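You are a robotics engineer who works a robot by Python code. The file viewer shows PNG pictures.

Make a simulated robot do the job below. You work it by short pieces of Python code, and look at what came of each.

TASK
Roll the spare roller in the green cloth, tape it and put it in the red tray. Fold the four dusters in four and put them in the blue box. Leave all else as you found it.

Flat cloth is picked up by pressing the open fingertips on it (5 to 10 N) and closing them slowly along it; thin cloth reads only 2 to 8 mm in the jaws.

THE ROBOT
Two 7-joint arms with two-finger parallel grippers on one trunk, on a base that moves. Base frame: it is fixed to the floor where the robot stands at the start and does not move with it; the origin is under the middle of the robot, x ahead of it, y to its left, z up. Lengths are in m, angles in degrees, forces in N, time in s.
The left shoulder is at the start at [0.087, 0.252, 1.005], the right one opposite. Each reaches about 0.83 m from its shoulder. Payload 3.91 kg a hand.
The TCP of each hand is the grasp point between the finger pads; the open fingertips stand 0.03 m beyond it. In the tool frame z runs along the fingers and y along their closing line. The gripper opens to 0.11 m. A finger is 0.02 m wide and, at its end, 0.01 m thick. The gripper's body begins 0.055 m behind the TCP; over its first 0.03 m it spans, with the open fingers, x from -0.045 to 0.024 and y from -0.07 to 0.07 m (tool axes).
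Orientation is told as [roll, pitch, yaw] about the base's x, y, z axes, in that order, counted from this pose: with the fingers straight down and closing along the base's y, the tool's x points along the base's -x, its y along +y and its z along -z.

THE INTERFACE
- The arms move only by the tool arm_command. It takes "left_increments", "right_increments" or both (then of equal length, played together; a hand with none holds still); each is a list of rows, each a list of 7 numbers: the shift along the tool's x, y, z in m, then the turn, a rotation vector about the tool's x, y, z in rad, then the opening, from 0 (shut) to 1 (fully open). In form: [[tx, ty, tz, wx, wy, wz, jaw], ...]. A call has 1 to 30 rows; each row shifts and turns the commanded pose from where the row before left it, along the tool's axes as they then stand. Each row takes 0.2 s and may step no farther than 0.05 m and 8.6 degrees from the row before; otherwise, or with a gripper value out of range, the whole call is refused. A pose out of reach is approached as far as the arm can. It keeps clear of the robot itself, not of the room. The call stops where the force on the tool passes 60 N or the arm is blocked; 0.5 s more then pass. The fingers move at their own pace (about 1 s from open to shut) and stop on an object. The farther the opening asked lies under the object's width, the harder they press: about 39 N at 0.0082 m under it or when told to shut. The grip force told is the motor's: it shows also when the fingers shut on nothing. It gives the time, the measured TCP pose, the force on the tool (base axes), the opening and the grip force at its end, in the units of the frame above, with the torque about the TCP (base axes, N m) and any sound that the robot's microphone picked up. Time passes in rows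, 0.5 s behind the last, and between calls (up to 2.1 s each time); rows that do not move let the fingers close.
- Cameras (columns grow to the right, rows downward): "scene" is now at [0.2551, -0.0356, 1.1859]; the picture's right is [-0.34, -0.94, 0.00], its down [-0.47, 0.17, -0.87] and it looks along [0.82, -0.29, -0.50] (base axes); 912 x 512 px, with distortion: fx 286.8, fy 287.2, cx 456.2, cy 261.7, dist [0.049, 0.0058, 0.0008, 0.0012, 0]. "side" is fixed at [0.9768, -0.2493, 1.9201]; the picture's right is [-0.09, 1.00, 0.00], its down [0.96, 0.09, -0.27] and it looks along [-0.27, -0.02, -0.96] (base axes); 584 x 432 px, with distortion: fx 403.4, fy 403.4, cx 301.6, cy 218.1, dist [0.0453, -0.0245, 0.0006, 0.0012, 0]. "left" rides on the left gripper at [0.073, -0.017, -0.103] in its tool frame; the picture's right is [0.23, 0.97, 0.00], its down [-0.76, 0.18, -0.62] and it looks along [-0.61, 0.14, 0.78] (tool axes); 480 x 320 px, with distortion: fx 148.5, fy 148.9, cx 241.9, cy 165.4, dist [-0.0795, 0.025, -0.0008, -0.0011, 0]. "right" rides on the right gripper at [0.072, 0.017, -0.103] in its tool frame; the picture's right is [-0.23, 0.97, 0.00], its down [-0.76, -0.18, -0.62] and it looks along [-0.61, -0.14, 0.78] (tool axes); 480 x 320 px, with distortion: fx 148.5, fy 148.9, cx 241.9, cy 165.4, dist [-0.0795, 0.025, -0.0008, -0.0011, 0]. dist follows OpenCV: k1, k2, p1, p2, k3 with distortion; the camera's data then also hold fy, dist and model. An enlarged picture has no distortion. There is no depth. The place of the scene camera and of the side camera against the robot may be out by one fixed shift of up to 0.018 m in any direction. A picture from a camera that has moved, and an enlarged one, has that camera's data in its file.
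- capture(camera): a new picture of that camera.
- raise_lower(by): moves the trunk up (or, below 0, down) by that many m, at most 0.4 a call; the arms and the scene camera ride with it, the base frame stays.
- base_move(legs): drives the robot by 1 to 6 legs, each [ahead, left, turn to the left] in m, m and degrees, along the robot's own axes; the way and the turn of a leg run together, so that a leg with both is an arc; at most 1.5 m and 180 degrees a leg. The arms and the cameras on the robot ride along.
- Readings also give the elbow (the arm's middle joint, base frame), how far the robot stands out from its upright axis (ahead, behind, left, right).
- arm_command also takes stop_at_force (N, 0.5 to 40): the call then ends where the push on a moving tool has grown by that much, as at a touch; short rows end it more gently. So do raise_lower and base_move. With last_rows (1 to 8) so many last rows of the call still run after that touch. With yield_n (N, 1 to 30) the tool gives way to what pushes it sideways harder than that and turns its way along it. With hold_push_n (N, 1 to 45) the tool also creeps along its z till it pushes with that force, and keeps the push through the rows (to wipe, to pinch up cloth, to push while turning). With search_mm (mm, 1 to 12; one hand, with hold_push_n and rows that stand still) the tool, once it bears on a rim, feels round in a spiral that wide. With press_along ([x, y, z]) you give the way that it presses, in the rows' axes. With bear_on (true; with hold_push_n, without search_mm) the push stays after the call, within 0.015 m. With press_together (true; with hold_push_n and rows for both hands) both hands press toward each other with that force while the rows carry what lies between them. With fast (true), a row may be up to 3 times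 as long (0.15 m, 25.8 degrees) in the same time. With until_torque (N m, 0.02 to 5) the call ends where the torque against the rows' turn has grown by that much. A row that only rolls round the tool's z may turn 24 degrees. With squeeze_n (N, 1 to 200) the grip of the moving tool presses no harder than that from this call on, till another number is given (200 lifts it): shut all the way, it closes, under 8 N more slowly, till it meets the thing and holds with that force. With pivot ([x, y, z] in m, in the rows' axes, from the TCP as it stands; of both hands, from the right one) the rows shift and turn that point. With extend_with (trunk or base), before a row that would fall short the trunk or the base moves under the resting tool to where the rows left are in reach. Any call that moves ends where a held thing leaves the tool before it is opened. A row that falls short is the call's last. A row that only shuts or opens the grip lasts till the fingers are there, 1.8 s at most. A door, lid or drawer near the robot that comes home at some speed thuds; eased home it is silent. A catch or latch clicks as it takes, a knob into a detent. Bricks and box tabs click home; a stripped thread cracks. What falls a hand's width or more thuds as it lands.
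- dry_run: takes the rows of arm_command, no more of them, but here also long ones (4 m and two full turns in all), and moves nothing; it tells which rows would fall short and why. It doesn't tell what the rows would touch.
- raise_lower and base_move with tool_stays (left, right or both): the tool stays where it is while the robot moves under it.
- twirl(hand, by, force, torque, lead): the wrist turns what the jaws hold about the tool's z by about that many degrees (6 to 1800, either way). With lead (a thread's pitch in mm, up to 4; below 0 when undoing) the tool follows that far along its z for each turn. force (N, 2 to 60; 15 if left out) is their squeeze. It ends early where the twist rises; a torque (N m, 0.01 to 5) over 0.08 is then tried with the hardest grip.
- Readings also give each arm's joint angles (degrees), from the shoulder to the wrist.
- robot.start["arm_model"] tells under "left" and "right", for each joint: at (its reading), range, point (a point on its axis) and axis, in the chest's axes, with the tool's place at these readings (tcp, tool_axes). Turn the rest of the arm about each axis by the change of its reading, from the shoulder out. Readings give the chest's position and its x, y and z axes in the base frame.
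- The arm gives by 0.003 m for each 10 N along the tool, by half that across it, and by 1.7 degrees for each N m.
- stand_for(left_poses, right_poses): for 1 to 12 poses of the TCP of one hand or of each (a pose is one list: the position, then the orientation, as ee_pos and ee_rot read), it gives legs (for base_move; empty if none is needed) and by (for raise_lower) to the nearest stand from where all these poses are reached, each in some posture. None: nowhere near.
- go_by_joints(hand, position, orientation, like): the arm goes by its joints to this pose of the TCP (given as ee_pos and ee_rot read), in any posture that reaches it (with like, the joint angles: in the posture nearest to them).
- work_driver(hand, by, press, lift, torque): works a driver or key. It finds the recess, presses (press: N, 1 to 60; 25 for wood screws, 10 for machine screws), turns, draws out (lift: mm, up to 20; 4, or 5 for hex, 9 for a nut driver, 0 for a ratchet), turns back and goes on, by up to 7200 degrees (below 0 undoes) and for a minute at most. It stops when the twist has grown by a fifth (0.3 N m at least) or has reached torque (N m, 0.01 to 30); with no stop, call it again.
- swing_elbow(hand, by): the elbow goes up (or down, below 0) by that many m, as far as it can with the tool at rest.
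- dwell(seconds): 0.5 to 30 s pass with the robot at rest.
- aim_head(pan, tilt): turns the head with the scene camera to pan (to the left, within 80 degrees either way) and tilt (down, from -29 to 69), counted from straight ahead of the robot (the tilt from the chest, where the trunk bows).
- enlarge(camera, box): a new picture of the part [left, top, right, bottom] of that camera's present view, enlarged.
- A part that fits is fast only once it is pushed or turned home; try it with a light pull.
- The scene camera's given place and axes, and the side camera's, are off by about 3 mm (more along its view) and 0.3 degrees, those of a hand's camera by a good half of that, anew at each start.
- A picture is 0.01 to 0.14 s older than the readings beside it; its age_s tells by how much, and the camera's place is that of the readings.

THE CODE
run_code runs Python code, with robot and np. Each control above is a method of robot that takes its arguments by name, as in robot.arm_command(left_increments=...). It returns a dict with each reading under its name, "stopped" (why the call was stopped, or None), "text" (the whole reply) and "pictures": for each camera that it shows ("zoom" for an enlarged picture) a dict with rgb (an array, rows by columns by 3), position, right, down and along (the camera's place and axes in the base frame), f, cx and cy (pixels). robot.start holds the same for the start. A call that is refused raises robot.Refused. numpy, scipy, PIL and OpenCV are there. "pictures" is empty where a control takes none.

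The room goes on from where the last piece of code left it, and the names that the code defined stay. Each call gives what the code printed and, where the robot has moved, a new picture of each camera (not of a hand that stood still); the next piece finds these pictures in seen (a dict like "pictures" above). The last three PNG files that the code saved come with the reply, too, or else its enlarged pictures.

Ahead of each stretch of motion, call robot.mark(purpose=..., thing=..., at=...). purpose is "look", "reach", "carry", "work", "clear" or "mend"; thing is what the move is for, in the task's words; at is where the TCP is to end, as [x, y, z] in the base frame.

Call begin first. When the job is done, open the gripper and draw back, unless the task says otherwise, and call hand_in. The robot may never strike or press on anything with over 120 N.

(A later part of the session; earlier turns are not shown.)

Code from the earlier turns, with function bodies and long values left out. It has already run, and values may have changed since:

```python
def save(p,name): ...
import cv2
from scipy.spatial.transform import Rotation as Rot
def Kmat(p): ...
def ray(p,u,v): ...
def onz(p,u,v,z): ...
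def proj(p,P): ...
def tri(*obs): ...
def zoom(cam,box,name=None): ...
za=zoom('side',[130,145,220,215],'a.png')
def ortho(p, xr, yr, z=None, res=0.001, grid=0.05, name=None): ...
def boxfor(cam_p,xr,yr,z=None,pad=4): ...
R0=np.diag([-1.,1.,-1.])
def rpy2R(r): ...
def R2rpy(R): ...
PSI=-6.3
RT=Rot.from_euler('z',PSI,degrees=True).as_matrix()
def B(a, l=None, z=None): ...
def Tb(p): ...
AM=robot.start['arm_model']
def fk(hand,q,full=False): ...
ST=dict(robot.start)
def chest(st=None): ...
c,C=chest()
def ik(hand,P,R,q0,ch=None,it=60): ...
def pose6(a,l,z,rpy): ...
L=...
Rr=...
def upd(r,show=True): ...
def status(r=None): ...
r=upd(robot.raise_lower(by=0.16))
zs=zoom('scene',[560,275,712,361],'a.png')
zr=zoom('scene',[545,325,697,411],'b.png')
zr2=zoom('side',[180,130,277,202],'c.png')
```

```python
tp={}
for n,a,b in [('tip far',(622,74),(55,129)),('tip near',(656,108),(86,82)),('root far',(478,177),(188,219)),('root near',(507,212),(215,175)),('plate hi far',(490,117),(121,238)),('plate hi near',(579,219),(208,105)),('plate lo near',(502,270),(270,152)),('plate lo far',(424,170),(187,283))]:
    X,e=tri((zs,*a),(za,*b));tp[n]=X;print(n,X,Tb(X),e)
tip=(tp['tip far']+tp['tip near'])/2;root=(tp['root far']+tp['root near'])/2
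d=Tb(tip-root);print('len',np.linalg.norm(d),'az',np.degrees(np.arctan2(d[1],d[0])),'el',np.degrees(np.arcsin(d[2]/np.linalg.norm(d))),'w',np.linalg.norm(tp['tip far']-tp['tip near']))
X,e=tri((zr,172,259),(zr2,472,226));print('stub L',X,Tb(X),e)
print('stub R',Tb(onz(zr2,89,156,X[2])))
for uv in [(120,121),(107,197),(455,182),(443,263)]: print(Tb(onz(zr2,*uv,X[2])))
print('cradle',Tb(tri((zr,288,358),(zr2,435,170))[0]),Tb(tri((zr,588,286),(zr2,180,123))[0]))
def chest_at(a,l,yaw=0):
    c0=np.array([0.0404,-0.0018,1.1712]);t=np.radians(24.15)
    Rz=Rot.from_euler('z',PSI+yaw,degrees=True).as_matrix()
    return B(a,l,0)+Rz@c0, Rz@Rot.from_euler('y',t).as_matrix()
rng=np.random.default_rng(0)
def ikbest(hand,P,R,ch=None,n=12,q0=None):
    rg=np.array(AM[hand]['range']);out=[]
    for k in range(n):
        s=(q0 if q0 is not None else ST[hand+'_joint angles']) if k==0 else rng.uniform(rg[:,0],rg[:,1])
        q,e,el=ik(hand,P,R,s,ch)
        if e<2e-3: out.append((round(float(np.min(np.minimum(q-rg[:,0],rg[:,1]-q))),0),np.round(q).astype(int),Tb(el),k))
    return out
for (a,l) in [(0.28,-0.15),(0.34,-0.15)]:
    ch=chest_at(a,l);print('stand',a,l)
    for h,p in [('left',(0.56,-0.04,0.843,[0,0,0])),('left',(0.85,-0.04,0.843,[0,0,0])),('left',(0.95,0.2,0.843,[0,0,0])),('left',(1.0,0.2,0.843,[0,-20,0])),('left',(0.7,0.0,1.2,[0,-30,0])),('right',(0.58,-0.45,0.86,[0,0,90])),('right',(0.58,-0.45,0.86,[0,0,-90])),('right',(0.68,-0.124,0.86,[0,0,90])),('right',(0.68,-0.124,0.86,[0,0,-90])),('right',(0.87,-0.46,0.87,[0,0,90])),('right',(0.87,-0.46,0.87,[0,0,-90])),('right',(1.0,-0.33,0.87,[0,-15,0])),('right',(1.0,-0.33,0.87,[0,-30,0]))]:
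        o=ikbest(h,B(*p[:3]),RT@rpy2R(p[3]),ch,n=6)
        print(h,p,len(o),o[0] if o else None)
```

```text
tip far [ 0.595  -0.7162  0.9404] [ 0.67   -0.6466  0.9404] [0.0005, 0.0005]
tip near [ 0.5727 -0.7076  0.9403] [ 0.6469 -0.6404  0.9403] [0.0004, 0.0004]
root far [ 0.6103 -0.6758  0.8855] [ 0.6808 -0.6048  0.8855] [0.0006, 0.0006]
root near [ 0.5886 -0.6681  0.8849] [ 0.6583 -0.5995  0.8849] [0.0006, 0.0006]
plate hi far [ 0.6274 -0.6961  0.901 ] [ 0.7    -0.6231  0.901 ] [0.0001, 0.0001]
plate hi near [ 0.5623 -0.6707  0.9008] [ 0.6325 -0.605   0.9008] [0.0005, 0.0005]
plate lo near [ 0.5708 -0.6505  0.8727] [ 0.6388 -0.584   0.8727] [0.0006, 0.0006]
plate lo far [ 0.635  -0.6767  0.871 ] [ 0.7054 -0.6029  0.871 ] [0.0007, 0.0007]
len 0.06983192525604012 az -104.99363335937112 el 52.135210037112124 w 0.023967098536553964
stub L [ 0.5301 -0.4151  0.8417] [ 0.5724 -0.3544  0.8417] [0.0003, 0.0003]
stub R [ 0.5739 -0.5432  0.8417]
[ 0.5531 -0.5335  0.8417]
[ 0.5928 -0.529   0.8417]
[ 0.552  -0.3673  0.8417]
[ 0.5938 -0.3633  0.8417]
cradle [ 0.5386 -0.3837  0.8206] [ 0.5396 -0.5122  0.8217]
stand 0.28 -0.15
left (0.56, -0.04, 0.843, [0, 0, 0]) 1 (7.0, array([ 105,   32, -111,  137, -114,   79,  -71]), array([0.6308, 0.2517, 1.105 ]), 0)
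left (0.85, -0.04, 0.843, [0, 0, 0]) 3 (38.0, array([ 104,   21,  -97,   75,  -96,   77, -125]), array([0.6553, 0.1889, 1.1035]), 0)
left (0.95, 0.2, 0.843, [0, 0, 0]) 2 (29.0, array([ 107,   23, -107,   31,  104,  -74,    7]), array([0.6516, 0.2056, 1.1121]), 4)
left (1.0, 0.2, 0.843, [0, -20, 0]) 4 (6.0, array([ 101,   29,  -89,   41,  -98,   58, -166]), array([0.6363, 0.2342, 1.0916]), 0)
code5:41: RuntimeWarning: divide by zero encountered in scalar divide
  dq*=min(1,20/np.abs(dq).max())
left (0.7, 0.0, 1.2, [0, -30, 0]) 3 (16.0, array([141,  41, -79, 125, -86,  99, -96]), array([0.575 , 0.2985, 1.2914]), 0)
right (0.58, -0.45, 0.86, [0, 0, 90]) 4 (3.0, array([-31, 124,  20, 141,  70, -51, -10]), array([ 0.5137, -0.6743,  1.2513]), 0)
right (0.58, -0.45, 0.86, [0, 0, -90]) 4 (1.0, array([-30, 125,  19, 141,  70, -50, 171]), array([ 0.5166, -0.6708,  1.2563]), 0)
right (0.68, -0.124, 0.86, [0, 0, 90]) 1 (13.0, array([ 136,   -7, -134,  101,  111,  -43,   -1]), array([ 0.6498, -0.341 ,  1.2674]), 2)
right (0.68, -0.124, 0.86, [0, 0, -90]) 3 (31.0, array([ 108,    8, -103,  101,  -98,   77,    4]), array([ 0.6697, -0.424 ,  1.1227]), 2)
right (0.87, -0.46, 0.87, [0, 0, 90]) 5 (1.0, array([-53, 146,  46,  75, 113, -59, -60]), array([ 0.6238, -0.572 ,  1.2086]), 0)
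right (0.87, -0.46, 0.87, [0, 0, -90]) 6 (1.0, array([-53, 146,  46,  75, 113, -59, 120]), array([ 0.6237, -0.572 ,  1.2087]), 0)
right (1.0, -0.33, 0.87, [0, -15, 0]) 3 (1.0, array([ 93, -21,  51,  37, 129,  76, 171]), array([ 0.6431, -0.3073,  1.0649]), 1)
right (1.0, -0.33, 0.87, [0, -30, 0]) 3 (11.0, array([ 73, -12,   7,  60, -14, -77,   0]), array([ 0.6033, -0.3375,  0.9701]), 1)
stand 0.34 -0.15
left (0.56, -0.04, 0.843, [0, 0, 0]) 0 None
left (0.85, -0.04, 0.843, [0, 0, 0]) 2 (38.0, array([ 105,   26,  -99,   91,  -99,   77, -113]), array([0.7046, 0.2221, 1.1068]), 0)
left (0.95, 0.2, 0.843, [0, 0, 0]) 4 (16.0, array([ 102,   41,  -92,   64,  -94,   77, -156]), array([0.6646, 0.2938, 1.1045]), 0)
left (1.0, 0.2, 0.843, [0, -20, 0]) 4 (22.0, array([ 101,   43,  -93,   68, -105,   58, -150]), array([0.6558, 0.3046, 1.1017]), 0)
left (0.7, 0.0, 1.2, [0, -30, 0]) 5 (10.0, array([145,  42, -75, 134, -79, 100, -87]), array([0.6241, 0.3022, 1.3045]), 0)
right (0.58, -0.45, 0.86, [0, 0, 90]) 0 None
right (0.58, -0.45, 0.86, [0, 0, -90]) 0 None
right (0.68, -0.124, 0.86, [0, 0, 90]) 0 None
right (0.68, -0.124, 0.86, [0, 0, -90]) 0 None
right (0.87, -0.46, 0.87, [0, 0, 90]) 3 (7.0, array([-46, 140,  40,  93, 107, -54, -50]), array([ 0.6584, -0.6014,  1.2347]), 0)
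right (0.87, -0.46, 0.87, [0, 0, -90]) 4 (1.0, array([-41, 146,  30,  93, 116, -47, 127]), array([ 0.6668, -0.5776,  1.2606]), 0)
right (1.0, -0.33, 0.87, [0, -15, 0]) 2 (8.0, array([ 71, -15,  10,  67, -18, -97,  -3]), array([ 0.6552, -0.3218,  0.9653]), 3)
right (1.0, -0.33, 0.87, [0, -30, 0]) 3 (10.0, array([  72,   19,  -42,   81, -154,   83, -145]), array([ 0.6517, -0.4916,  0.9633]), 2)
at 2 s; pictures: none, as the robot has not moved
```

```python
def limmargin(hand,q):
    rg=np.array(AM[hand]['range']);return float(np.min(np.minimum(q-rg[:,0],rg[:,1]-q)))
def ikc(hand,P,R,q0,ch=None):
    # IK, then slide along the null space away from the joint limits
    q,e,el=ik(hand,P,R,q0,ch)
    rg=np.array(AM[hand]['range']);mid=rg.mean(1);hw=(rg[:,1]-rg[:,0])/2
    cost=lambda q:np.sum(((q-mid)/hw)**6)
    if e<2e-3:
        for k in range(40):
            p,Q,pts,axs=fk(hand,q,True);J=np.vstack([np.cross(axs,p-pts).T,axs.T]);n=np.linalg.svd(J)[2][-1]
            g=(6*((q-mid)/hw)**5/hw)@n
            q2,e2,el2=ik(hand,P,R,q-np.sign(g)*n*4,ch,it=8)
            if e2<2e-3 and cost(q2)<cost(q)-1e-5: q,e,el=q2,e2,el2
            else: break
    return q,e,el
np.seterr(all='ignore')
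qBu=[105,25,-100,100,-98,77,-86];qBf=[105,25,-100,100,82,-77,94]
tests=[('right',(0.573,-0.449,0.865,[0,0,90])),('right',(0.573,-0.449,0.865,[0,0,-90])),('right',(0.68,-0.124,0.86,[0,0,90])),('right',(0.68,-0.124,0.86,[0,0,-90])),('right',(0.57,-0.2,0.843,[0,0,0])),('right',(0.84,-0.2,0.843,[0,0,0])),('right',(0.657,-0.651,0.95,[38,0,-15])),('right',(0.72,-0.124,0.89,[55,0,-90])),('right',(0.76,-0.124,0.89,[45,0,90])),('right',(0.87,-0.46,0.87,[0,0,90])),('right',(0.87,-0.46,0.87,[0,0,-90])),('left',(0.57,-0.05,0.843,[0,0,0])),('left',(0.84,-0.05,0.843,[0,0,0])),('left',(0.76,-0.1,0.9,[-35,0,0]))]
for (a,l) in [(0.24,-0.16),(0.22,-0.2)]:
    ch=chest_at(a,l);print('stand',a,l)
    for h,p in tests:
        s=''
        for q0 in (qBu,qBf,ST[h+'_joint angles']):
            q0=np.array(q0,float)
            if q0 is not None and h=='right' and q0[0]>100:
                q0[6]=np.clip(q0[6]-p[3][2],-165,165)
            q,e,el=ikc(h,B(*p[:3]),RT@rpy2R(p[3]),q0,ch)
            s+=' | '+(str(np.round(q).astype(int))+' m%d'%limmargin(h,q) if e<2e-3 else 'X')
        print(h[0],p,s)
```

```text
stand 0.24 -0.16
r (0.573, -0.449, 0.865, [0, 0, 90])  | X | [ 89  70 -86 136  70 -83 -23] m8 | [-37 124  31 136  76 -55 -14] m8
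r (0.573, -0.449, 0.865, [0, 0, -90])  | [  91   70  -88  136 -110   82  -23] m8 | [ 77  69 -73 136  69 -87 155] m8 | [-40 121  35 136  75 -58 165] m7
r (0.68, -0.124, 0.86, [0, 0, 90])  | X | [104   7 -98  91  80 -81  -4] m29 | X
r (0.68, -0.124, 0.86, [0, 0, -90])  | [ 108    6 -102   91  -97   77   -4] m29 | [ 90   7 -81  91  66 -96 171] m1 | X
r (0.57, -0.2, 0.843, [0, 0, 0])  | [ 106   19 -107  121 -107   77  -75] m23 | [ 102   20 -103  121   71  -81  103] m23 | X
r (0.84, -0.2, 0.843, [0, 0, 0])  | [ 105    5  -98   55  -93   77 -129] m27 | [101   5 -90  55  80 -81  50] m28 | X
r (0.657, -0.651, 0.95, [38, 0, -15])  | X | [ 62  91 -49  93 129 -70   7] m35 | [ 14  81   9  93 118 -79  13] m35
r (0.72, -0.124, 0.89, [55, 0, -90])  | [ 116   -1 -121  108 -149   88   36] m15 | [ 41  -7 -51 108 -33 -87 134] m15 | X
r (0.76, -0.124, 0.89, [45, 0, 90])  | X | X | X
r (0.87, -0.46, 0.87, [0, 0, 90])  | X | [102  34 -86  61  83 -82 -63] m32 | X
r (0.87, -0.46, 0.87, [0, 0, -90])  | [106  34 -95  61 -91  79 -62] m36 | [102  34 -86  61  83 -83 117] m32 | X
l (0.57, -0.05, 0.843, [0, 0, 0])  | [ 103   34 -105  129 -111   80  -82] m15 | [ 100   34 -102  129   68  -82   97] m15 | [ 103   34 -105  129 -111   80  -82] m15
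l (0.84, -0.05, 0.843, [0, 0, 0])  | [ 105   16  -99   64  -93   76 -131] m38 | [101  17 -91  64  81 -81  48] m34 | [ 104   16  -96   64  -95   78 -131] m37
l (0.76, -0.1, 0.9, [-35, 0, 0])  | [  93   34  -79   94  -87   61 -127] m44 | [ 87  33 -71  94  89 -66  53] m48 | [  92   34  -78   94  -88   62 -127] m44
stand 0.22 -0.2
r (0.573, -0.449, 0.865, [0, 0, 90])  | X | [ 97  61 -93 132  71 -82 -17] m11 | [-44 131  40 133  78 -56 -10] m11
r (0.573, -0.449, 0.865, [0, 0, -90])  | [  97   61  -93  132 -109   82  -17] m11 | [ 83  61 -78 133  69 -89 161] m11 | X
r (0.68, -0.124, 0.86, [0, 0, 90])  | X | [104  -1 -97  79  81 -82  -9] m22 | X
r (0.68, -0.124, 0.86, [0, 0, -90])  | [106  -1 -99  79 -97  80  -8] m21 | [ 96  -1 -87  79  72 -90 169] m2 | X
r (0.57, -0.2, 0.843, [0, 0, 0])  | [ 106   12 -106  112 -104   77  -78] m31 | [ 102   13 -102  112   74  -81  101] m31 | X
r (0.84, -0.2, 0.843, [0, 0, 0])  | [ 102   -7  -94   34  -94   79 -138] m15 | [100  -8 -86  34  78 -81  42] m15 | X
r (0.657, -0.651, 0.95, [38, 0, -15])  | [  31   75   -3   97  -69   81 -159] m13 | [ 34  80 -11  97 115 -76  19] m39 | [-18  96  27  97 131 -63  10] m32
r (0.72, -0.124, 0.89, [55, 0, -90])  | [ 114   -6 -118   98 -147   86   31] m16 | [ 47 -11 -54  98 -32 -86 140] m12 | X
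r (0.76, -0.124, 0.89, [45, 0, 90])  | X | X | X
r (0.87, -0.46, 0.87, [0, 0, 90])  | X | [103  26 -86  53  82 -83 -63] m32 | X
r (0.87, -0.46, 0.87, [0, 0, -90])  | [106  26 -94  53 -91  79 -63] m35 | [102  26 -86  53  82 -83 117] m32 | X
l (0.57, -0.05, 0.843, [0, 0, 0])  | [ 101   42 -102  128 -111   80  -91] m15 | [  99   42 -100  128   69  -82   89] m15 | [ 101   42 -102  128 -111   80  -91] m15
l (0.84, -0.05, 0.843, [0, 0, 0])  | [ 104   19  -96   60  -94   77 -138] m34 | [100  19 -87  60  79 -81  42] m33 | [ 105   19  -98   60  -92   76 -138] m34
l (0.76, -0.1, 0.9, [-35, 0, 0])  | [  91   37  -75   90  -84   64 -135] m37 | [ 88  36 -70  90  93 -68  45] m47 | [  92   37  -76   90  -84   64 -135] m37
at 2 s; pictures: none, as the robot has not moved
```

```python
r=upd(robot.base_move(legs=[[0.243,-0.165,-6.0]]));print(r['robot x, y, heading'],Tb(r['chest position']),r['stands out'])
r=upd(robot.aim_head(pan=0,tilt=55),False);print(r['head pan, tilt'])
```

```text
t=4.9 stopped=None
 L T[ 0.6823 -0.1462  1.3028] rpyT[-0.1 -0.3  0.3] F[-0.2  0.1 -0.2] gap 0.1101 grip 0 q[ 147    6  -76   70  -63  115 -105]
 R T[ 0.6153 -0.4703  1.2331] rpyT[-0.1  0.3  0.4] F[-0.1 -0.3 -0.1] gap 0.1101 grip 0 q[ 19 133  30 112 137 -91  36]
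[0.2384, -0.1749, -6.3] [ 0.2893 -0.1483  1.1711] [0.48, 0.28, 0.33, 0.57]
[0.0, 55.0]
at 6 s; pictures: scene, right, left, side
```

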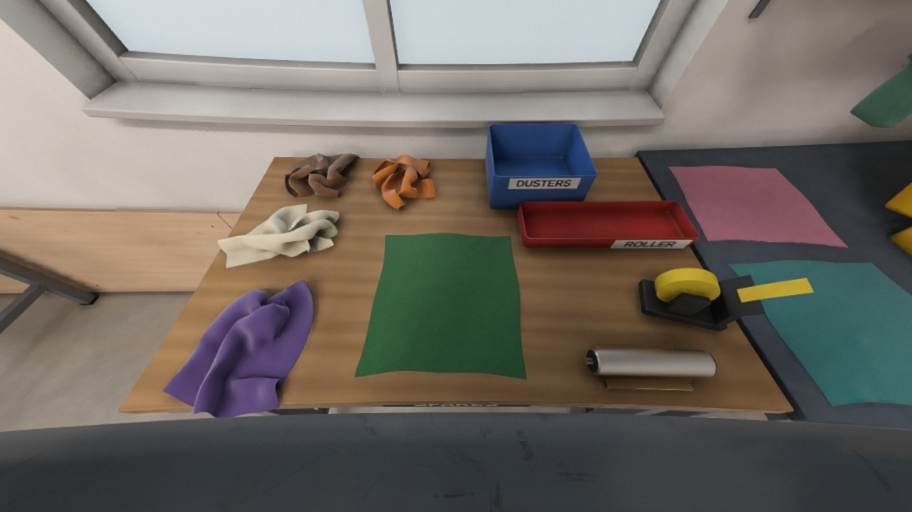

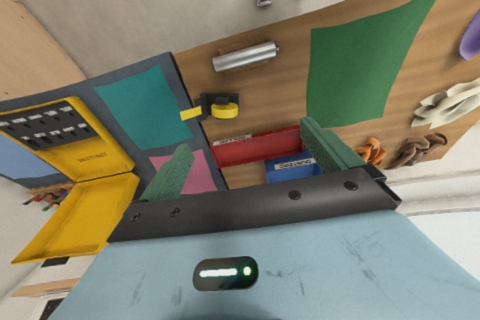

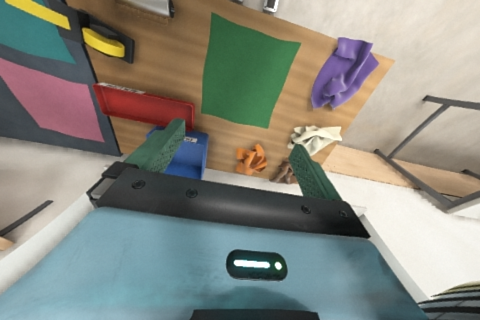

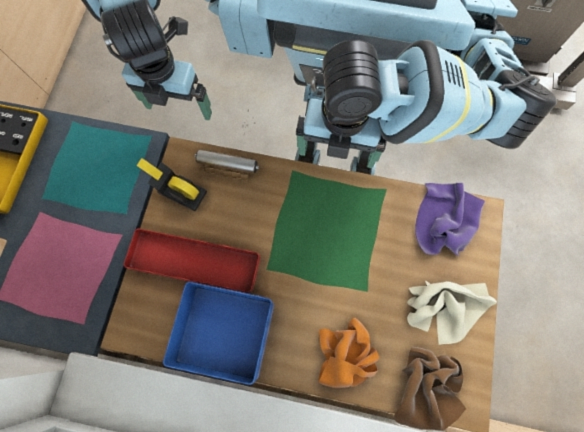

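```python
S2=dict(seen)
def green_mask(rgb):
    h=cv2.cvtColor(rgb,cv2.COLOR_RGB2HSV);return ((h[...,0]>52)&(h[...,0]<78)&(h[...,1]>70)).astype(np.uint8)
def corners_of(p,guess):
    m=green_mask(p['rgb']);n,lab,st,ce=cv2.connectedComponentsWithStats(m)
    g=proj(p,np.mean(guess,0))[0].astype(int);m=(lab==lab[g[1],g[0]])
    vs,us=np.nonzero(m);G=proj(p,guess);c=G.mean(0);out=[]
    for i,q in enumerate(G):
        d=(G[i]-G[i-1])/np.linalg.norm(G[i]-G[i-1])+(G[i]-G[(i+1)%4])/np.linalg.norm(G[i]-G[(i+1)%4])
        k=np.argmax(us*d[0]+vs*d[1]-1e3*(np.hypot(us-q[0],vs-q[1])>40));out.append((us[k],vs[k]))
    return out
gc=np.array([[0.5535,-0.0423,0.815],[0.5196,-0.3186,0.815],[0.8188,-0.3592,0.815],[0.8506,-0.0822,0.815]])
Z={};CC={}
for cam in('scene','side','left','right'):
    uv=proj(S2[cam],gc);b=[max(0,uv[:,0].min()-10),max(0,uv[:,1].min()-10),uv[:,0].max()+10,uv[:,1].max()+10]
    Z[cam]=zoom(cam,b);CC[cam]=corners_of(Z[cam],gc)
    print(cam,Z[cam]['position'],[Tb(onz(Z[cam],*c,0.815))[:2] for c in CC[cam]])
for i in range(4):
    a=tri(*[(Z[c],*CC[c][i]) for c in('left','right')]);b=tri(*[(Z[c],*CC[c][i]) for c in('scene','side')])
    print(Tb(a[0]),a[1],Tb(b[0]),b[1])
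save(Z['left'],'a.png');save(Z['right'],'b.png');save(Z['scene'],'c.png')
```

```text
scene [ 0.4157 -0.1945  1.3132] [array([0.5533, 0.0192]), array([ 0.5508, -0.2617]), array([ 0.8532, -0.2682]), array([0.8556, 0.0127])]
side [ 0.9768 -0.2493  1.9201] [array([0.5559, 0.0195]), array([ 0.5525, -0.2599]), array([ 0.851 , -0.2683]), array([0.8546, 0.011 ])]
left [ 0.5869 -0.229   1.406 ] [array([0.5453, 0.0127]), array([ 0.5419, -0.2686]), array([ 0.8438, -0.2762]), array([0.8458, 0.0042])]
right [ 0.4899 -0.5109  1.3373] [array([0.5415, 0.0214]), array([ 0.5328, -0.2605]), array([ 0.8337, -0.2094]), array([0.8335, 0.0122])]
[0.544  0.0097 0.827 ] [0.0025, 0.0025] [0.5543 0.0203 0.8111] [0.0002, 0.0002]
[ 0.5381 -0.2657  0.8264] [0.0051, 0.0051] [ 0.5514 -0.2612  0.8129] [0.001, 0.001]
[ 0.7935 -0.2545  0.9106] [0.0117, 0.0117] [ 0.8513 -0.2678  0.8173] [0.0002, 0.0002]
[0.8341 0.0018 0.8269] [0.0066, 0.0066] [0.8546 0.0116 0.8162] [0.0007, 0.0007]
at 6 s; pictures: a.png, b.png, c.png
```

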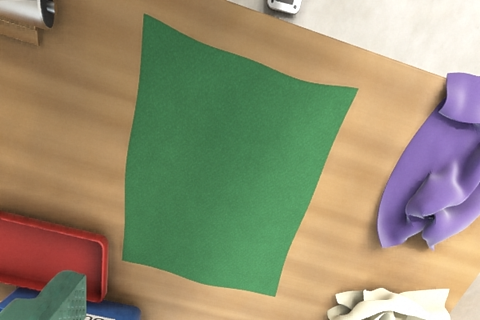

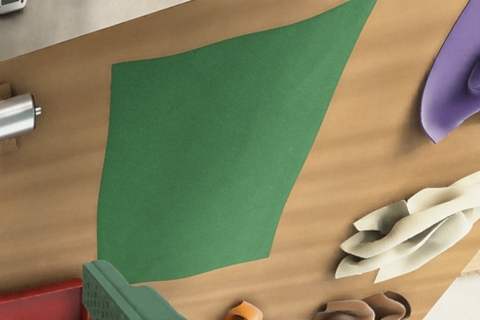

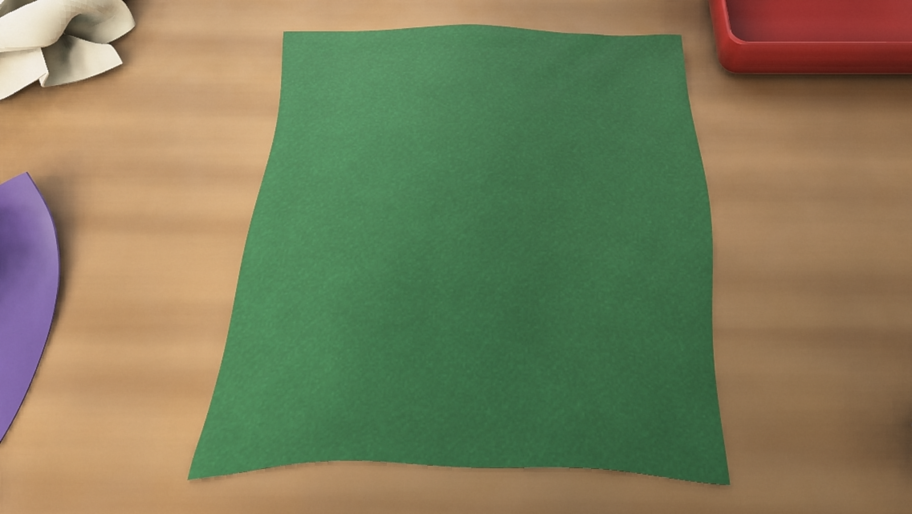

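```python
from scipy.interpolate import PchipInterpolator
from scipy.spatial.transform import Slerp
JAW={'left':1.0,'right':1.0}
def cur(hand):   # table-frame pose
    return Tb(ST[hand+'_ee_pos']),RT.T@rpy2R(ST[hand+'_ee_rot'])
def asR(r): 
    r=np.array(r,float);return r if r.shape==(3,3) else rpy2R(r)
def traj(hand,keys,start=None,smooth=True,jaw0=None):
    # keys: (rows, pos or None, rpy/R or None, gap in m or None), table frame
    P,R=start or cur(hand);j=JAW[hand] if jaw0 is None else jaw0
    ts=[0];Ps=[P];Rs=[R];Js=[j]
    for n,p,r,g in keys:
        ts.append(ts[-1]+n);Ps.append(Ps[-1] if p is None else np.array(p,float));Rs.append(Rs[-1] if r is None else asR(r));Js.append(Js[-1] if g is None else min(1,g/0.11))
    t=np.arange(1,ts[-1]+1);Ps=np.array(Ps)
    PP=PchipInterpolator(ts,Ps)(t) if smooth else np.stack([np.interp(t,ts,Ps[:,i]) for i in range(3)],1)
    RR=Slerp(ts,Rot.from_matrix(np.array(Rs)))(t).as_matrix()
    return list(zip(PP,RR,np.interp(t,ts,Js)))
def torows(hand,poses,start=None,check=True):
    P,R=start or cur(hand);rows=[]
    for p,r,j in poses:
        t=R.T@(p-P);w=Rot.from_matrix(R.T@r).as_rotvec()
        if check:
            assert np.linalg.norm(t)<=0.05,('step',hand,len(rows),np.linalg.norm(t))
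            assert np.degrees(np.linalg.norm(w))<=8.6,('turn',hand,len(rows),np.degrees(np.linalg.norm(w)))
        rows.append([float(round(x,6)) for x in list(t)+list(w)+[np.clip(j,0,1)]]);P,R=p,r
    return rows
def mkargs(L,R,check=True):
    kw={};n=max(len(x) for x in(L,R) if x)
    for h,x in(('left',L),('right',R)):
        if x: kw[h+'_increments']=torows(h,list(x)+[x[-1]]*(n-len(x)),check=check)
    return kw
def dry(L=None,R=None):
    r=robot.dry_run(**mkargs(L,R,False));print('DRY:',r['text'][:700]);return r
def move(L=None,R=None,show=True,**kw):
    a=mkargs(L,R);r=robot.arm_command(**a,**kw)
    for h in('left','right'):
        if h+'_increments' in a: JAW[h]=a[h+'_increments'][-1][6]
    upd(r,show)
    extra=[l for l in r['text'].split('\n') if not l.split(':')[0] in robot.start and l.strip()]
    if show and extra: print('  >>',' | '.join(extra)[:600])
    return r
def mark(purpose,thing,p): robot.mark(purpose=purpose,thing=thing,at=[float(round(x,3)) for x in B(p)])
def jointpath(hand,q1,n=10):
    q0=np.array(ST[hand+'_joint angles']);c,C=chest()
    for s in np.linspace(0,1,n+1):
        P,Q,pts,_=fk(hand,q0+(np.array(q1)-q0)*s,True);print(Tb(c+C@P),np.round(R2rpy(RT.T@C@Q)),'elbow',Tb(c+C@pts[3]))
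Pp=[0.565,-0.455,1.0]
q,e,el=ikc('right',B(Pp),RT@rpy2R([0,0,90]),[89,70,-86,136,70,-83,-23]);print(q,e);qgo=q
jointpath('right',q)
dry(R=traj('right',[(12,Pp,[0,0,90],None),(4,[0.565,-0.455,0.865],None,None),(3,[0.565,-0.455,0.93],None,None),(8,[0.67,-0.13,0.93],None,None),(3,[0.67,-0.13,0.865],None,None)]));
```

```text
[112.9132  77.9295 -82.2616 142.359   95.0302 -94.1851 -25.2704] 0.00010012346023321511
[ 0.6146 -0.4702  1.2332] [-0.  0.  0.] elbow [ 0.3562 -0.6347  1.396 ]
[ 0.598  -0.5195  1.2166] [ 0. -1.  1.] elbow [ 0.3219 -0.6594  1.3732]
[ 0.581  -0.5551  1.191 ] [ 2. -1.  4.] elbow [ 0.2958 -0.6812  1.3432]
[ 0.5672 -0.5755  1.1591] [ 4. -1.  9.] elbow [ 0.2795 -0.6995  1.3085]
[ 0.5587 -0.5811  1.1245] [ 6. -2. 16.] elbow [ 0.2739 -0.714   1.2721]
[ 0.5556 -0.5736  1.091 ] [ 7. -3. 25.] elbow [ 0.2788 -0.7246  1.2369]
[ 0.5566 -0.5557  1.0616] [ 8. -4. 35.] elbow [ 0.2933 -0.7311  1.206 ]
[ 0.5598 -0.5311  1.038 ] [ 7. -5. 48.] elbow [ 0.3159 -0.7336  1.1817]
[ 0.563  -0.5037  1.0203] [ 5. -5. 61.] elbow [ 0.3442 -0.7322  1.1661]
[ 0.5649 -0.4772  1.008 ] [ 3. -4. 76.] elbow [ 0.3756 -0.7272  1.1604]
[ 0.565  -0.4551  1.    ] [ 0. -0. 90.] elbow [ 0.4072 -0.719   1.165 ]
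DRY: right hand would fall short: row 24, 25, 26, 27, 28, 29, 30 (row 24: joint 1, 2 at its end (1 is at the shoulder); short by 0.02 m and 0.0 degrees; another posture of the arm reaches the last pose; with extend_with the robot looks for a place from which the rows are in reach)
at 6 s; pictures: scene, side
```

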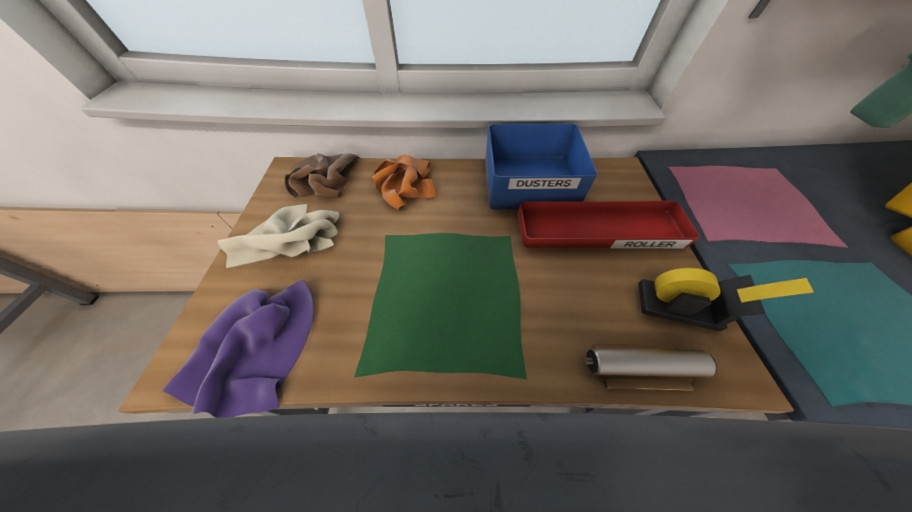

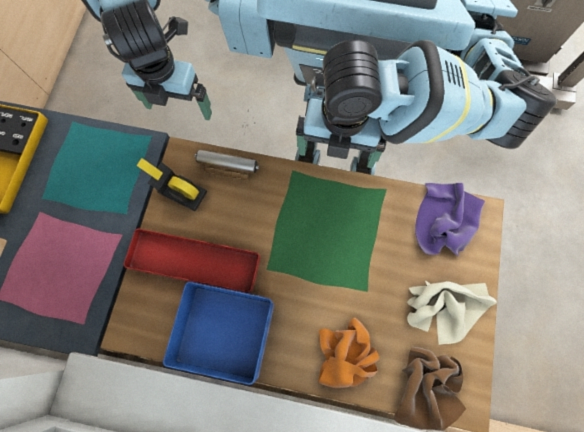

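```python
Pp=[0.57,-0.455,0.965]
q,e,el=ikc('right',B(Pp),RT@rpy2R([0,0,90]),[100,70,-86,136,80,-85,-23]);print(q,e)
mark('reach','spare roller',[0.565,-0.455,0.865])
r=upd(robot.go_by_joints(hand='right',position=list(B(Pp)),orientation=list(R2rpy(RT@rpy2R([0,0,90]))),like=list(q)))
print(r['chest position'])
```

```text
[105.2746  77.4877 -82.3393 141.6553  88.0317 -90.8647 -25.8606] 0.00010688371762686779
t=10.5 stopped=None
 L T[ 0.6816 -0.146   1.3033] rpyT[-0.1 -0.3  0.3] F[0.  0.1 0. ] gap 0.1101 grip 0 q[ 147    6  -76   70  -63  115 -105]
 R T[ 0.5701 -0.4552  0.9648] rpyT[-0.1 -0.2 90.1] F[ 0.  -0.2 -0.1] gap 0.1101 grip 0 q[101  77 -78 142  88 -92 -26]
[0.2709, -0.1789, 1.1719]
at 10 s; pictures: scene, right, side
```

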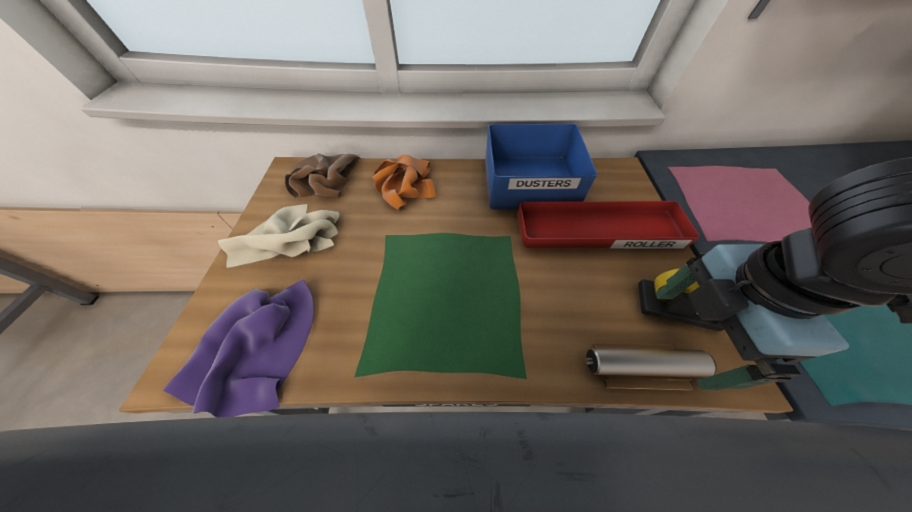

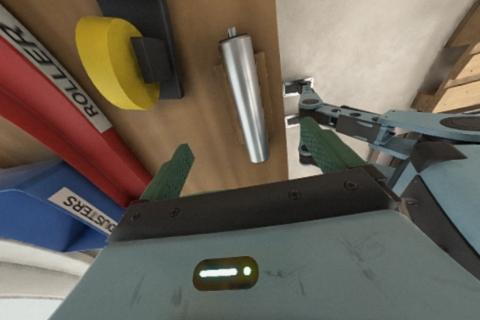

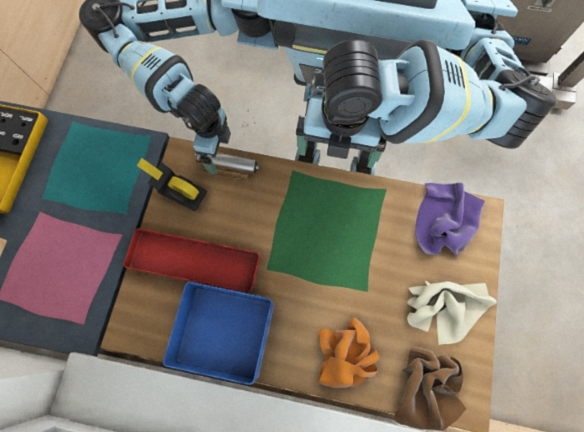

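```python
def tool_pts(hand,pts):
    P=np.array(ST[hand+'_ee_pos']);R=rpy2R(ST[hand+'_ee_rot']);return P+np.array(pts)@R.T
def tipcorners(hand):
    g=ST[hand+'_finger_gap']/2
    return tool_pts(hand,[[x,s*y,0.03] for s in(-1,1) for x,y in((-0.01,g),(0.01,g),(0.01,g+0.01),(-0.01,g+0.01))])
def drawtips(p,hand,im=None,off=np.zeros(3)):
    im=p['rgb'].copy() if im is None else im
    uv=proj(p,tipcorners(hand)+off)
    for k in(0,4): cv2.polylines(im,[np.round(uv[k:k+4]).astype(np.int32)],True,(255,0,0),1)
    return im
z1=zoom('scene',[610,265,850,400]);save(drawtips(z1,'right'),'a.png')
z2=zoom('side',[165,125,262,197]);save(drawtips(z2,'right'),'b.png')
z3=zoom('right',[130,15,370,175]);save(drawtips(z3,'right'),'c.png')
print(Tb(tipcorners('right').T).T)
```

```text
[[ 0.6252 -0.445   0.9349]
 [ 0.6252 -0.465   0.9349]
 [ 0.6352 -0.465   0.9349]
 [ 0.6352 -0.445   0.9349]
 [ 0.5151 -0.4452  0.9347]
 [ 0.5151 -0.4652  0.9347]
 [ 0.5051 -0.4652  0.9347]
 [ 0.5051 -0.4452  0.9347]]
at 10 s; pictures: a.png, b.png, c.png
```

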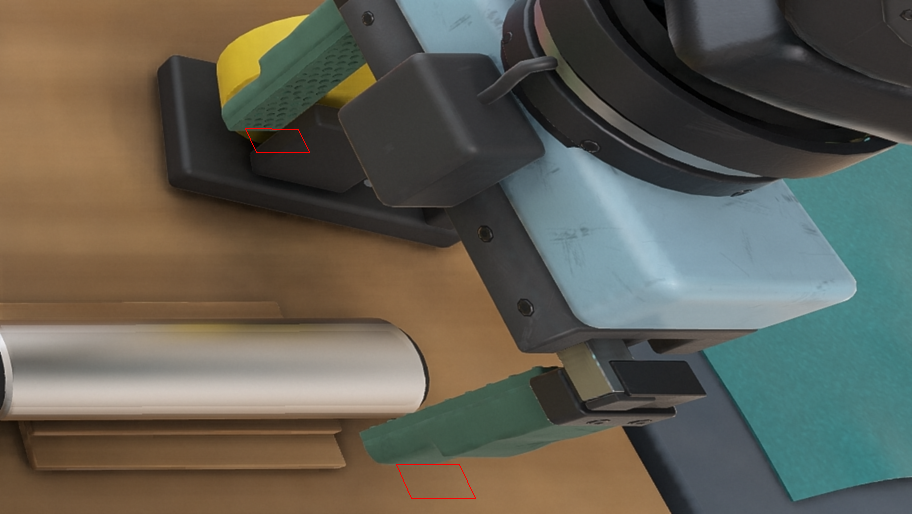

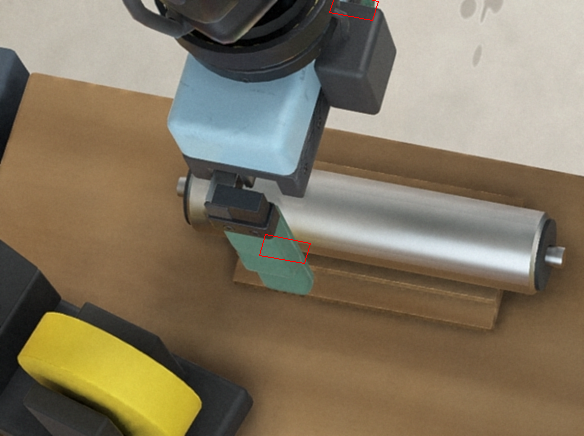

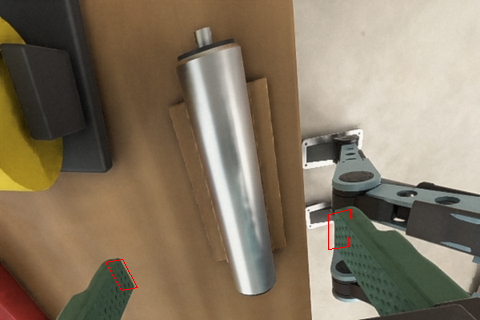

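```python
from scipy.optimize import least_squares
tc=tipcorners('right')
obs=[(z1,tc[0],(229,132)),(z1,tc[7],(373,463)),(z1,tc[4],(359,432)),(z2,tc[3],(313,297)),(z2,tc[2],(268,290))]
f=lambda d:np.concatenate([proj(p,P+d)[0]-uv for p,P,uv in obs])
s=least_squares(f,np.zeros(3));print('fixed-cam shift',s.x,Tb(s.x),s.fun)
# stub at the right end: hand camera vs side
for zz in(0.8417,0.845,0.85): print(zz,Tb(onz(z3,203,30,zz)))
print('side',Tb(onz(zr2,89,156,0.8417)))
# roller width in hand camera
for uv in[(177,62),(242,45),(238,290),(275,283)]: print(Tb(onz(z3,*uv,0.8417)))
```

```text
fixed-cam shift [ 0.0117  0.0029 -0.0048] [ 0.0113  0.0042 -0.0048] [-3.1369 -0.7217 -2.089   0.2076 -2.2367 -1.1682 -4.297  -3.7889 -3.6613 -5.1609]
0.8417 [ 0.5603 -0.5514  0.8417]
0.845 [ 0.5602 -0.551   0.845 ]
0.85 [ 0.5601 -0.5505  0.85  ]
side [ 0.5739 -0.5432  0.8417]
[ 0.5798 -0.5413  0.8417]
[ 0.5393 -0.5398  0.8417]
[ 0.577  -0.3606  0.8417]
[ 0.5396 -0.3608  0.8417]
at 10 s; pictures: none, as the robot has not moved
```

```python
SHIFT=B(0.012,0.005,-0.004)
def fix(p,cam):
    p=dict(p)
    if cam in('scene','side') and not p.get('fixed'): p['position']=np.array(p['position'])-SHIFT;p['fixed']=True
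    return p
def zoom(cam,box,name=None):
    p=fix(robot.enlarge(camera=cam,box=[int(b) for b in box])['pictures']['zoom'],cam)
    if name: save(p,name)
    return p
def cap(cam): return fix(robot.capture(camera=cam)['pictures'][cam],cam)
ZT=0.817
mark('reach','spare roller',[0.56,-0.453,0.866])
move(R=traj('right',[(3,[0.56,-0.453,0.895],[0,0,90],0.075),(2,[0.56,-0.453,0.866],None,0.07),(1,None,None,0.03)]));
```

```text
t=12.3 stopped=None
 L T[ 0.6819 -0.1459  1.3031] rpyT[-0.1 -0.3  0.3] F[-0.2  0.1  0.1] gap 0.1101 grip 0 q[ 147    6  -76   70  -63  115 -105]
 R T[ 0.5603 -0.4536  0.8658] rpyT[ 0.2  0.1 90. ] F[ 0.4 -0.8  0.3] gap 0.0394 grip 35 q[ 87  76 -86 139  69 -81 -25]
  >> right joints allow a turn about the tool's z of: [200.0, -150.0]
at 12 s; pictures: scene, right, side
```

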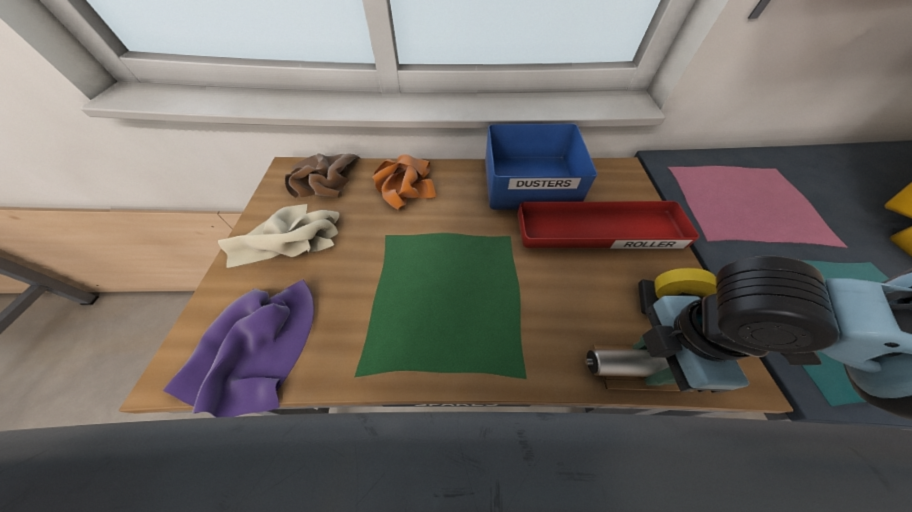

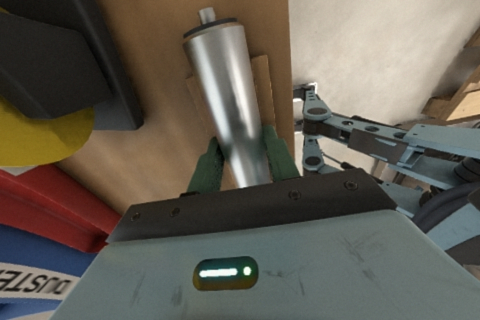

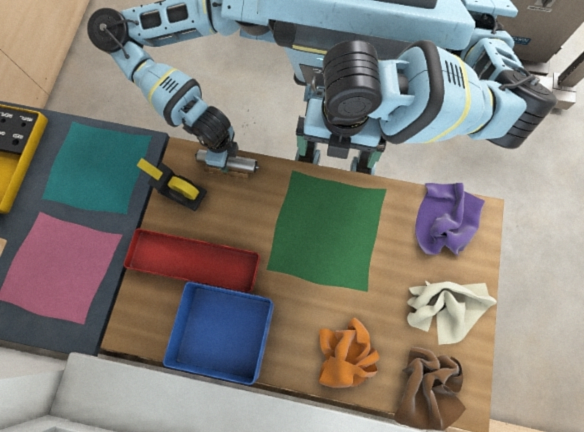

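```python
mark('carry','spare roller',[0.666,-0.129,0.86])
tr=traj('right',[(2,[0.562,-0.45,0.90],None,None),(4,[0.615,-0.29,0.92],None,None),(4,[0.664,-0.135,0.895],None,None),(2,[0.666,-0.129,0.869],[0,0,90],None)])
move(R=tr)
print(ST['right_torque'])
move(R=traj('right',[(4,[0.666,-0.129,0.853],[0,0,90],None)]),stop_at_force=3);
```

```text
Traceback (most recent call last):
  File "code17", line 4, in <module>
    move(R=tr)
    ~~~~^^^^^^
  File "code12", line 36, in move
    a=mkargs(L,R);r=robot.arm_command(**a,**kw)
  File "code12", line 31, in mkargs
    if x: kw[h+'_increments']=torows(h,list(x)+[x[-1]]*(n-len(x)),check=check)
                              ~~~~~~^^^^^^^^^^^^^^^^^^^^^^^^^^^^^^^^^^^^^^^^^^
  File "code12", line 24, in torows
    assert np.linalg.norm(t)<=0.05,('step',hand,len(rows),np.linalg.norm(t))
           ^^^^^^^^^^^^^^^^^^^^^^^
AssertionError: ('step', 'right', 4, np.float64(0.054459027389193664))
at 12 s; pictures: none, as the robot has not moved
```

```python
tr=traj('right',[(2,[0.562,-0.45,0.90],None,None),(5,[0.615,-0.29,0.92],None,None),(5,[0.664,-0.135,0.895],None,None),(2,[0.666,-0.129,0.869],[0,0,90],None)])
move(R=tr)
print(ST['right_torque'])
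move(R=traj('right',[(4,[0.666,-0.129,0.853],[0,0,90],None)]),stop_at_force=3);
```

```text
t=15.6 stopped=None
 L T[ 0.6819 -0.1459  1.3031] rpyT[-0.1 -0.3  0.2] F[0.1 0.2 0.1] gap 0.1101 grip 0 q[ 147    6  -76   70  -63  115 -105]
 R T[ 0.666  -0.129   0.8688] rpyT[ 0.  -0.1 90. ] F[-0.1 -0.1 -3.2] gap 0.0394 grip 35 q[ 96  11 -88  99  72 -91  -2]
  >> right joints allow a turn about the tool's z of: [180.0, -170.0]
[0.02, 0.0, 0.02]
t=16.9 stopped=stopped in row 4 (right hand): the force on the tool changed by as much as was asked; the commanded pose now lies on the row's line, as far along as the tool got
 L T[ 0.6819 -0.1459  1.303 ] rpyT[-0.1 -0.3  0.3] F[ 0.   0.2 -0.1] gap 0.1101 grip 0 q[ 147    6  -76   70  -63  115 -105]
 R T[ 0.6669 -0.1287  0.8605] rpyT[ 0.1  0.  90. ] F[ 0.1  0.1 -2.6] gap 0.0394 grip 35 q[ 96  11 -88  99  72 -91  -3]
  >> right joints allow a turn about the tool's z of: [190.0, -170.0] | stopped in row 4 (right hand): the force on the tool changed by as much as was asked; the commanded pose now lies on the row's line, as far along as the tool got
at 17 s; pictures: scene, right, side
```

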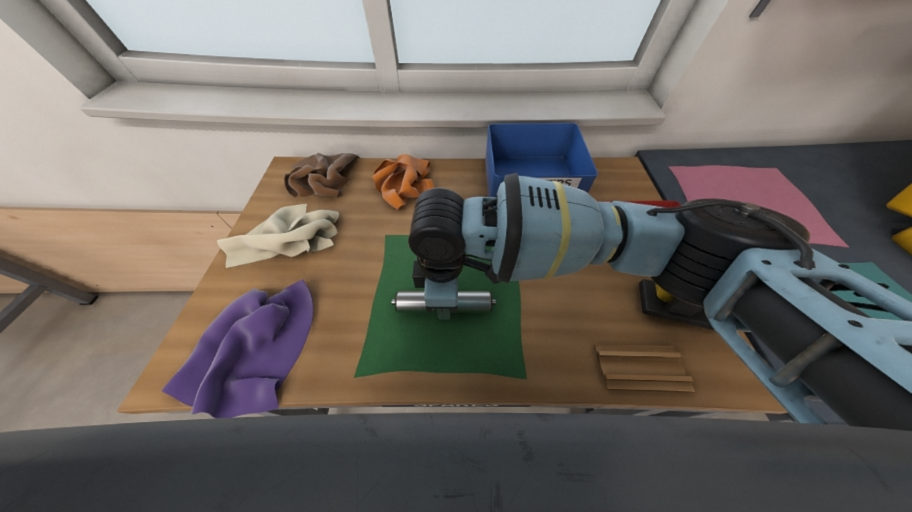

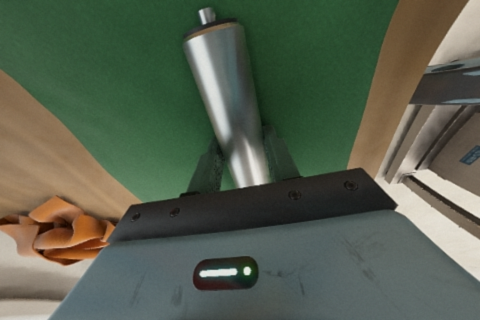

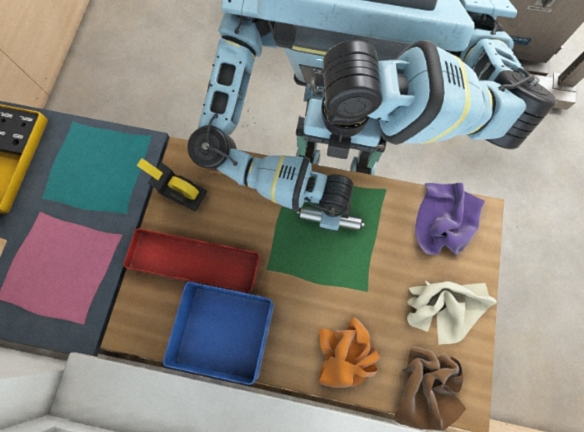

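```python
mark('clear','spare roller',[0.667,-0.129,0.91])
t1=traj('right',[(2,[0.667,-0.129,0.8595],None,0.046),(1,None,None,0.056),(3,[0.662,-0.135,0.912],None,0.056)])
move(R=t1,show=False)
mark('reach','green cloth',[0.567,-0.248,0.85])
move(R=traj('right',[(5,[0.58,-0.235,0.90],None,0.04),(2,[0.567,-0.248,0.875],[0,0,90],0.032)]))
PL=[0.575,-0.004,0.93]
q,e,el=ikc('left',B(PL),RT@rpy2R([0,0,-90]),[103,34,-102,129,70,-82,7]);print(q,e)
jointpath('left',q)
```

```text
t=20.6 stopped=None
 L T[ 0.6817 -0.146   1.3032] rpyT[-0.1 -0.3  0.3] F[0.  0.1 0.1] gap 0.1101 grip 0 q[ 147    6  -76   70  -63  115 -105]
 R T[ 0.5661 -0.247   0.8754] rpyT[-0.   0.2 89.9] F[0.1 0.  0. ] gap 0.0326 grip 0 q[ 93  33 -89 132  69 -94   9]
  >> right joints allow a turn about the tool's z of: [170.0, -190.0]
[113.3658  41.5217 -98.3722 136.8588  82.9633 -84.3767   5.6171] 3.053337882220372e-07
[ 0.6819 -0.1458  1.3034] [-0. -0.  0.] elbow [0.5836 0.1098 1.3495]
[ 0.6541 -0.1968  1.2793] [-18.  13.   5.] elbow [0.5939 0.1303 1.3315]
[ 0.6241 -0.2372  1.2803] [-31.  34.  10.] elbow [0.6018 0.1507 1.3123]
[ 0.6118 -0.2637  1.2974] [-37.  60.  19.] elbow [0.6074 0.171  1.2923]
[ 0.6276 -0.276   1.3114] [ 35.  83. 104.] elbow [0.6104 0.1911 1.2717]
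[ 0.6673 -0.2741  1.3009] [ 97.  57. 179.] elbow [0.6108 0.2109 1.2509]
[ 0.712  -0.2568  1.252 ] [  91.   27. -168.] elbow [0.6087 0.2304 1.2301]
[ 0.7368 -0.2216  1.1672] [  77.   -1. -154.] elbow [0.604  0.2494 1.2097]
[ 0.7216 -0.1662  1.0658] [  53.  -18. -132.] elbow [0.5968 0.2678 1.19  ]
[ 0.6625 -0.0917  0.9778] [  23.  -17. -106.] elbow [0.5872 0.2857 1.1712]
[ 0.575 -0.004  0.93 ] [  0.  -0. -90.] elbow [0.5753 0.3029 1.1537]
at 21 s; pictures: scene, right, side
```

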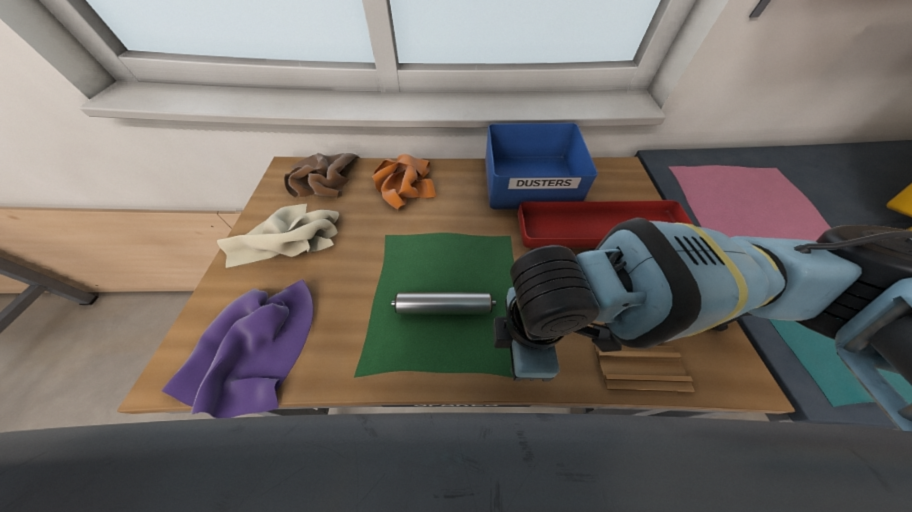

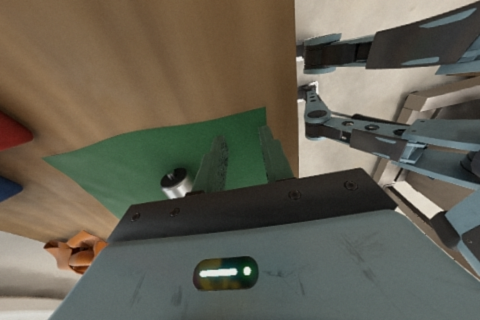

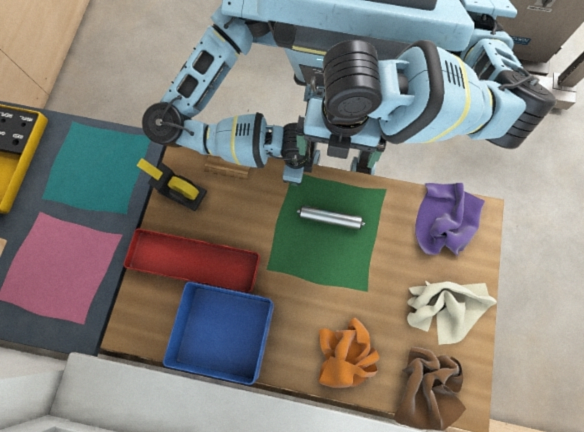

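```python
mark('reach','green cloth',[0.569,-0.004,0.85])
r=upd(robot.go_by_joints(hand='left',position=list(B(PL)),orientation=list(R2rpy(RT@rpy2R([0,0,-90]))),like=list(q)))
def orthoT(p,ar,lr,z=None,res=0.001,grid=0.05,name=None):
    p=dict(p)
    for k in('position','right','down','along'): p[k]=RT.T@np.array(p[k])
    return ortho(p,ar,lr,z,res,grid,name)
def T_on(p,u,v,z=None): return Tb(onz(p,u,v,ZT+0.001 if z is None else z))
pl=cap('left');pr=cap('right')
a=orthoT(pl,(0.49,0.70),(-0.15,0.08),ZT+0.001,0.0004,0.02,'a.png');b=orthoT(pr,(0.49,0.70),(-0.33,-0.10),ZT+0.001,0.0004,0.02,'b.png')
```

```text
t=26.4 stopped=None
 L T[ 0.5751 -0.0038  0.9297] rpyT[ -0.2   0.2 -90.1] F[-0.1 -0.1 -0.2] gap 0.1101 grip 0 q[111  42 -97 137  83 -86   5]
 R T[ 0.5663 -0.2471  0.8754] rpyT[-0.   0.2 89.9] F[0.1 0.  0.1] gap 0.0326 grip 0 q[ 93  33 -89 132  69 -94   9]
at 26 s; pictures: scene, left, side, a.png, b.png
```

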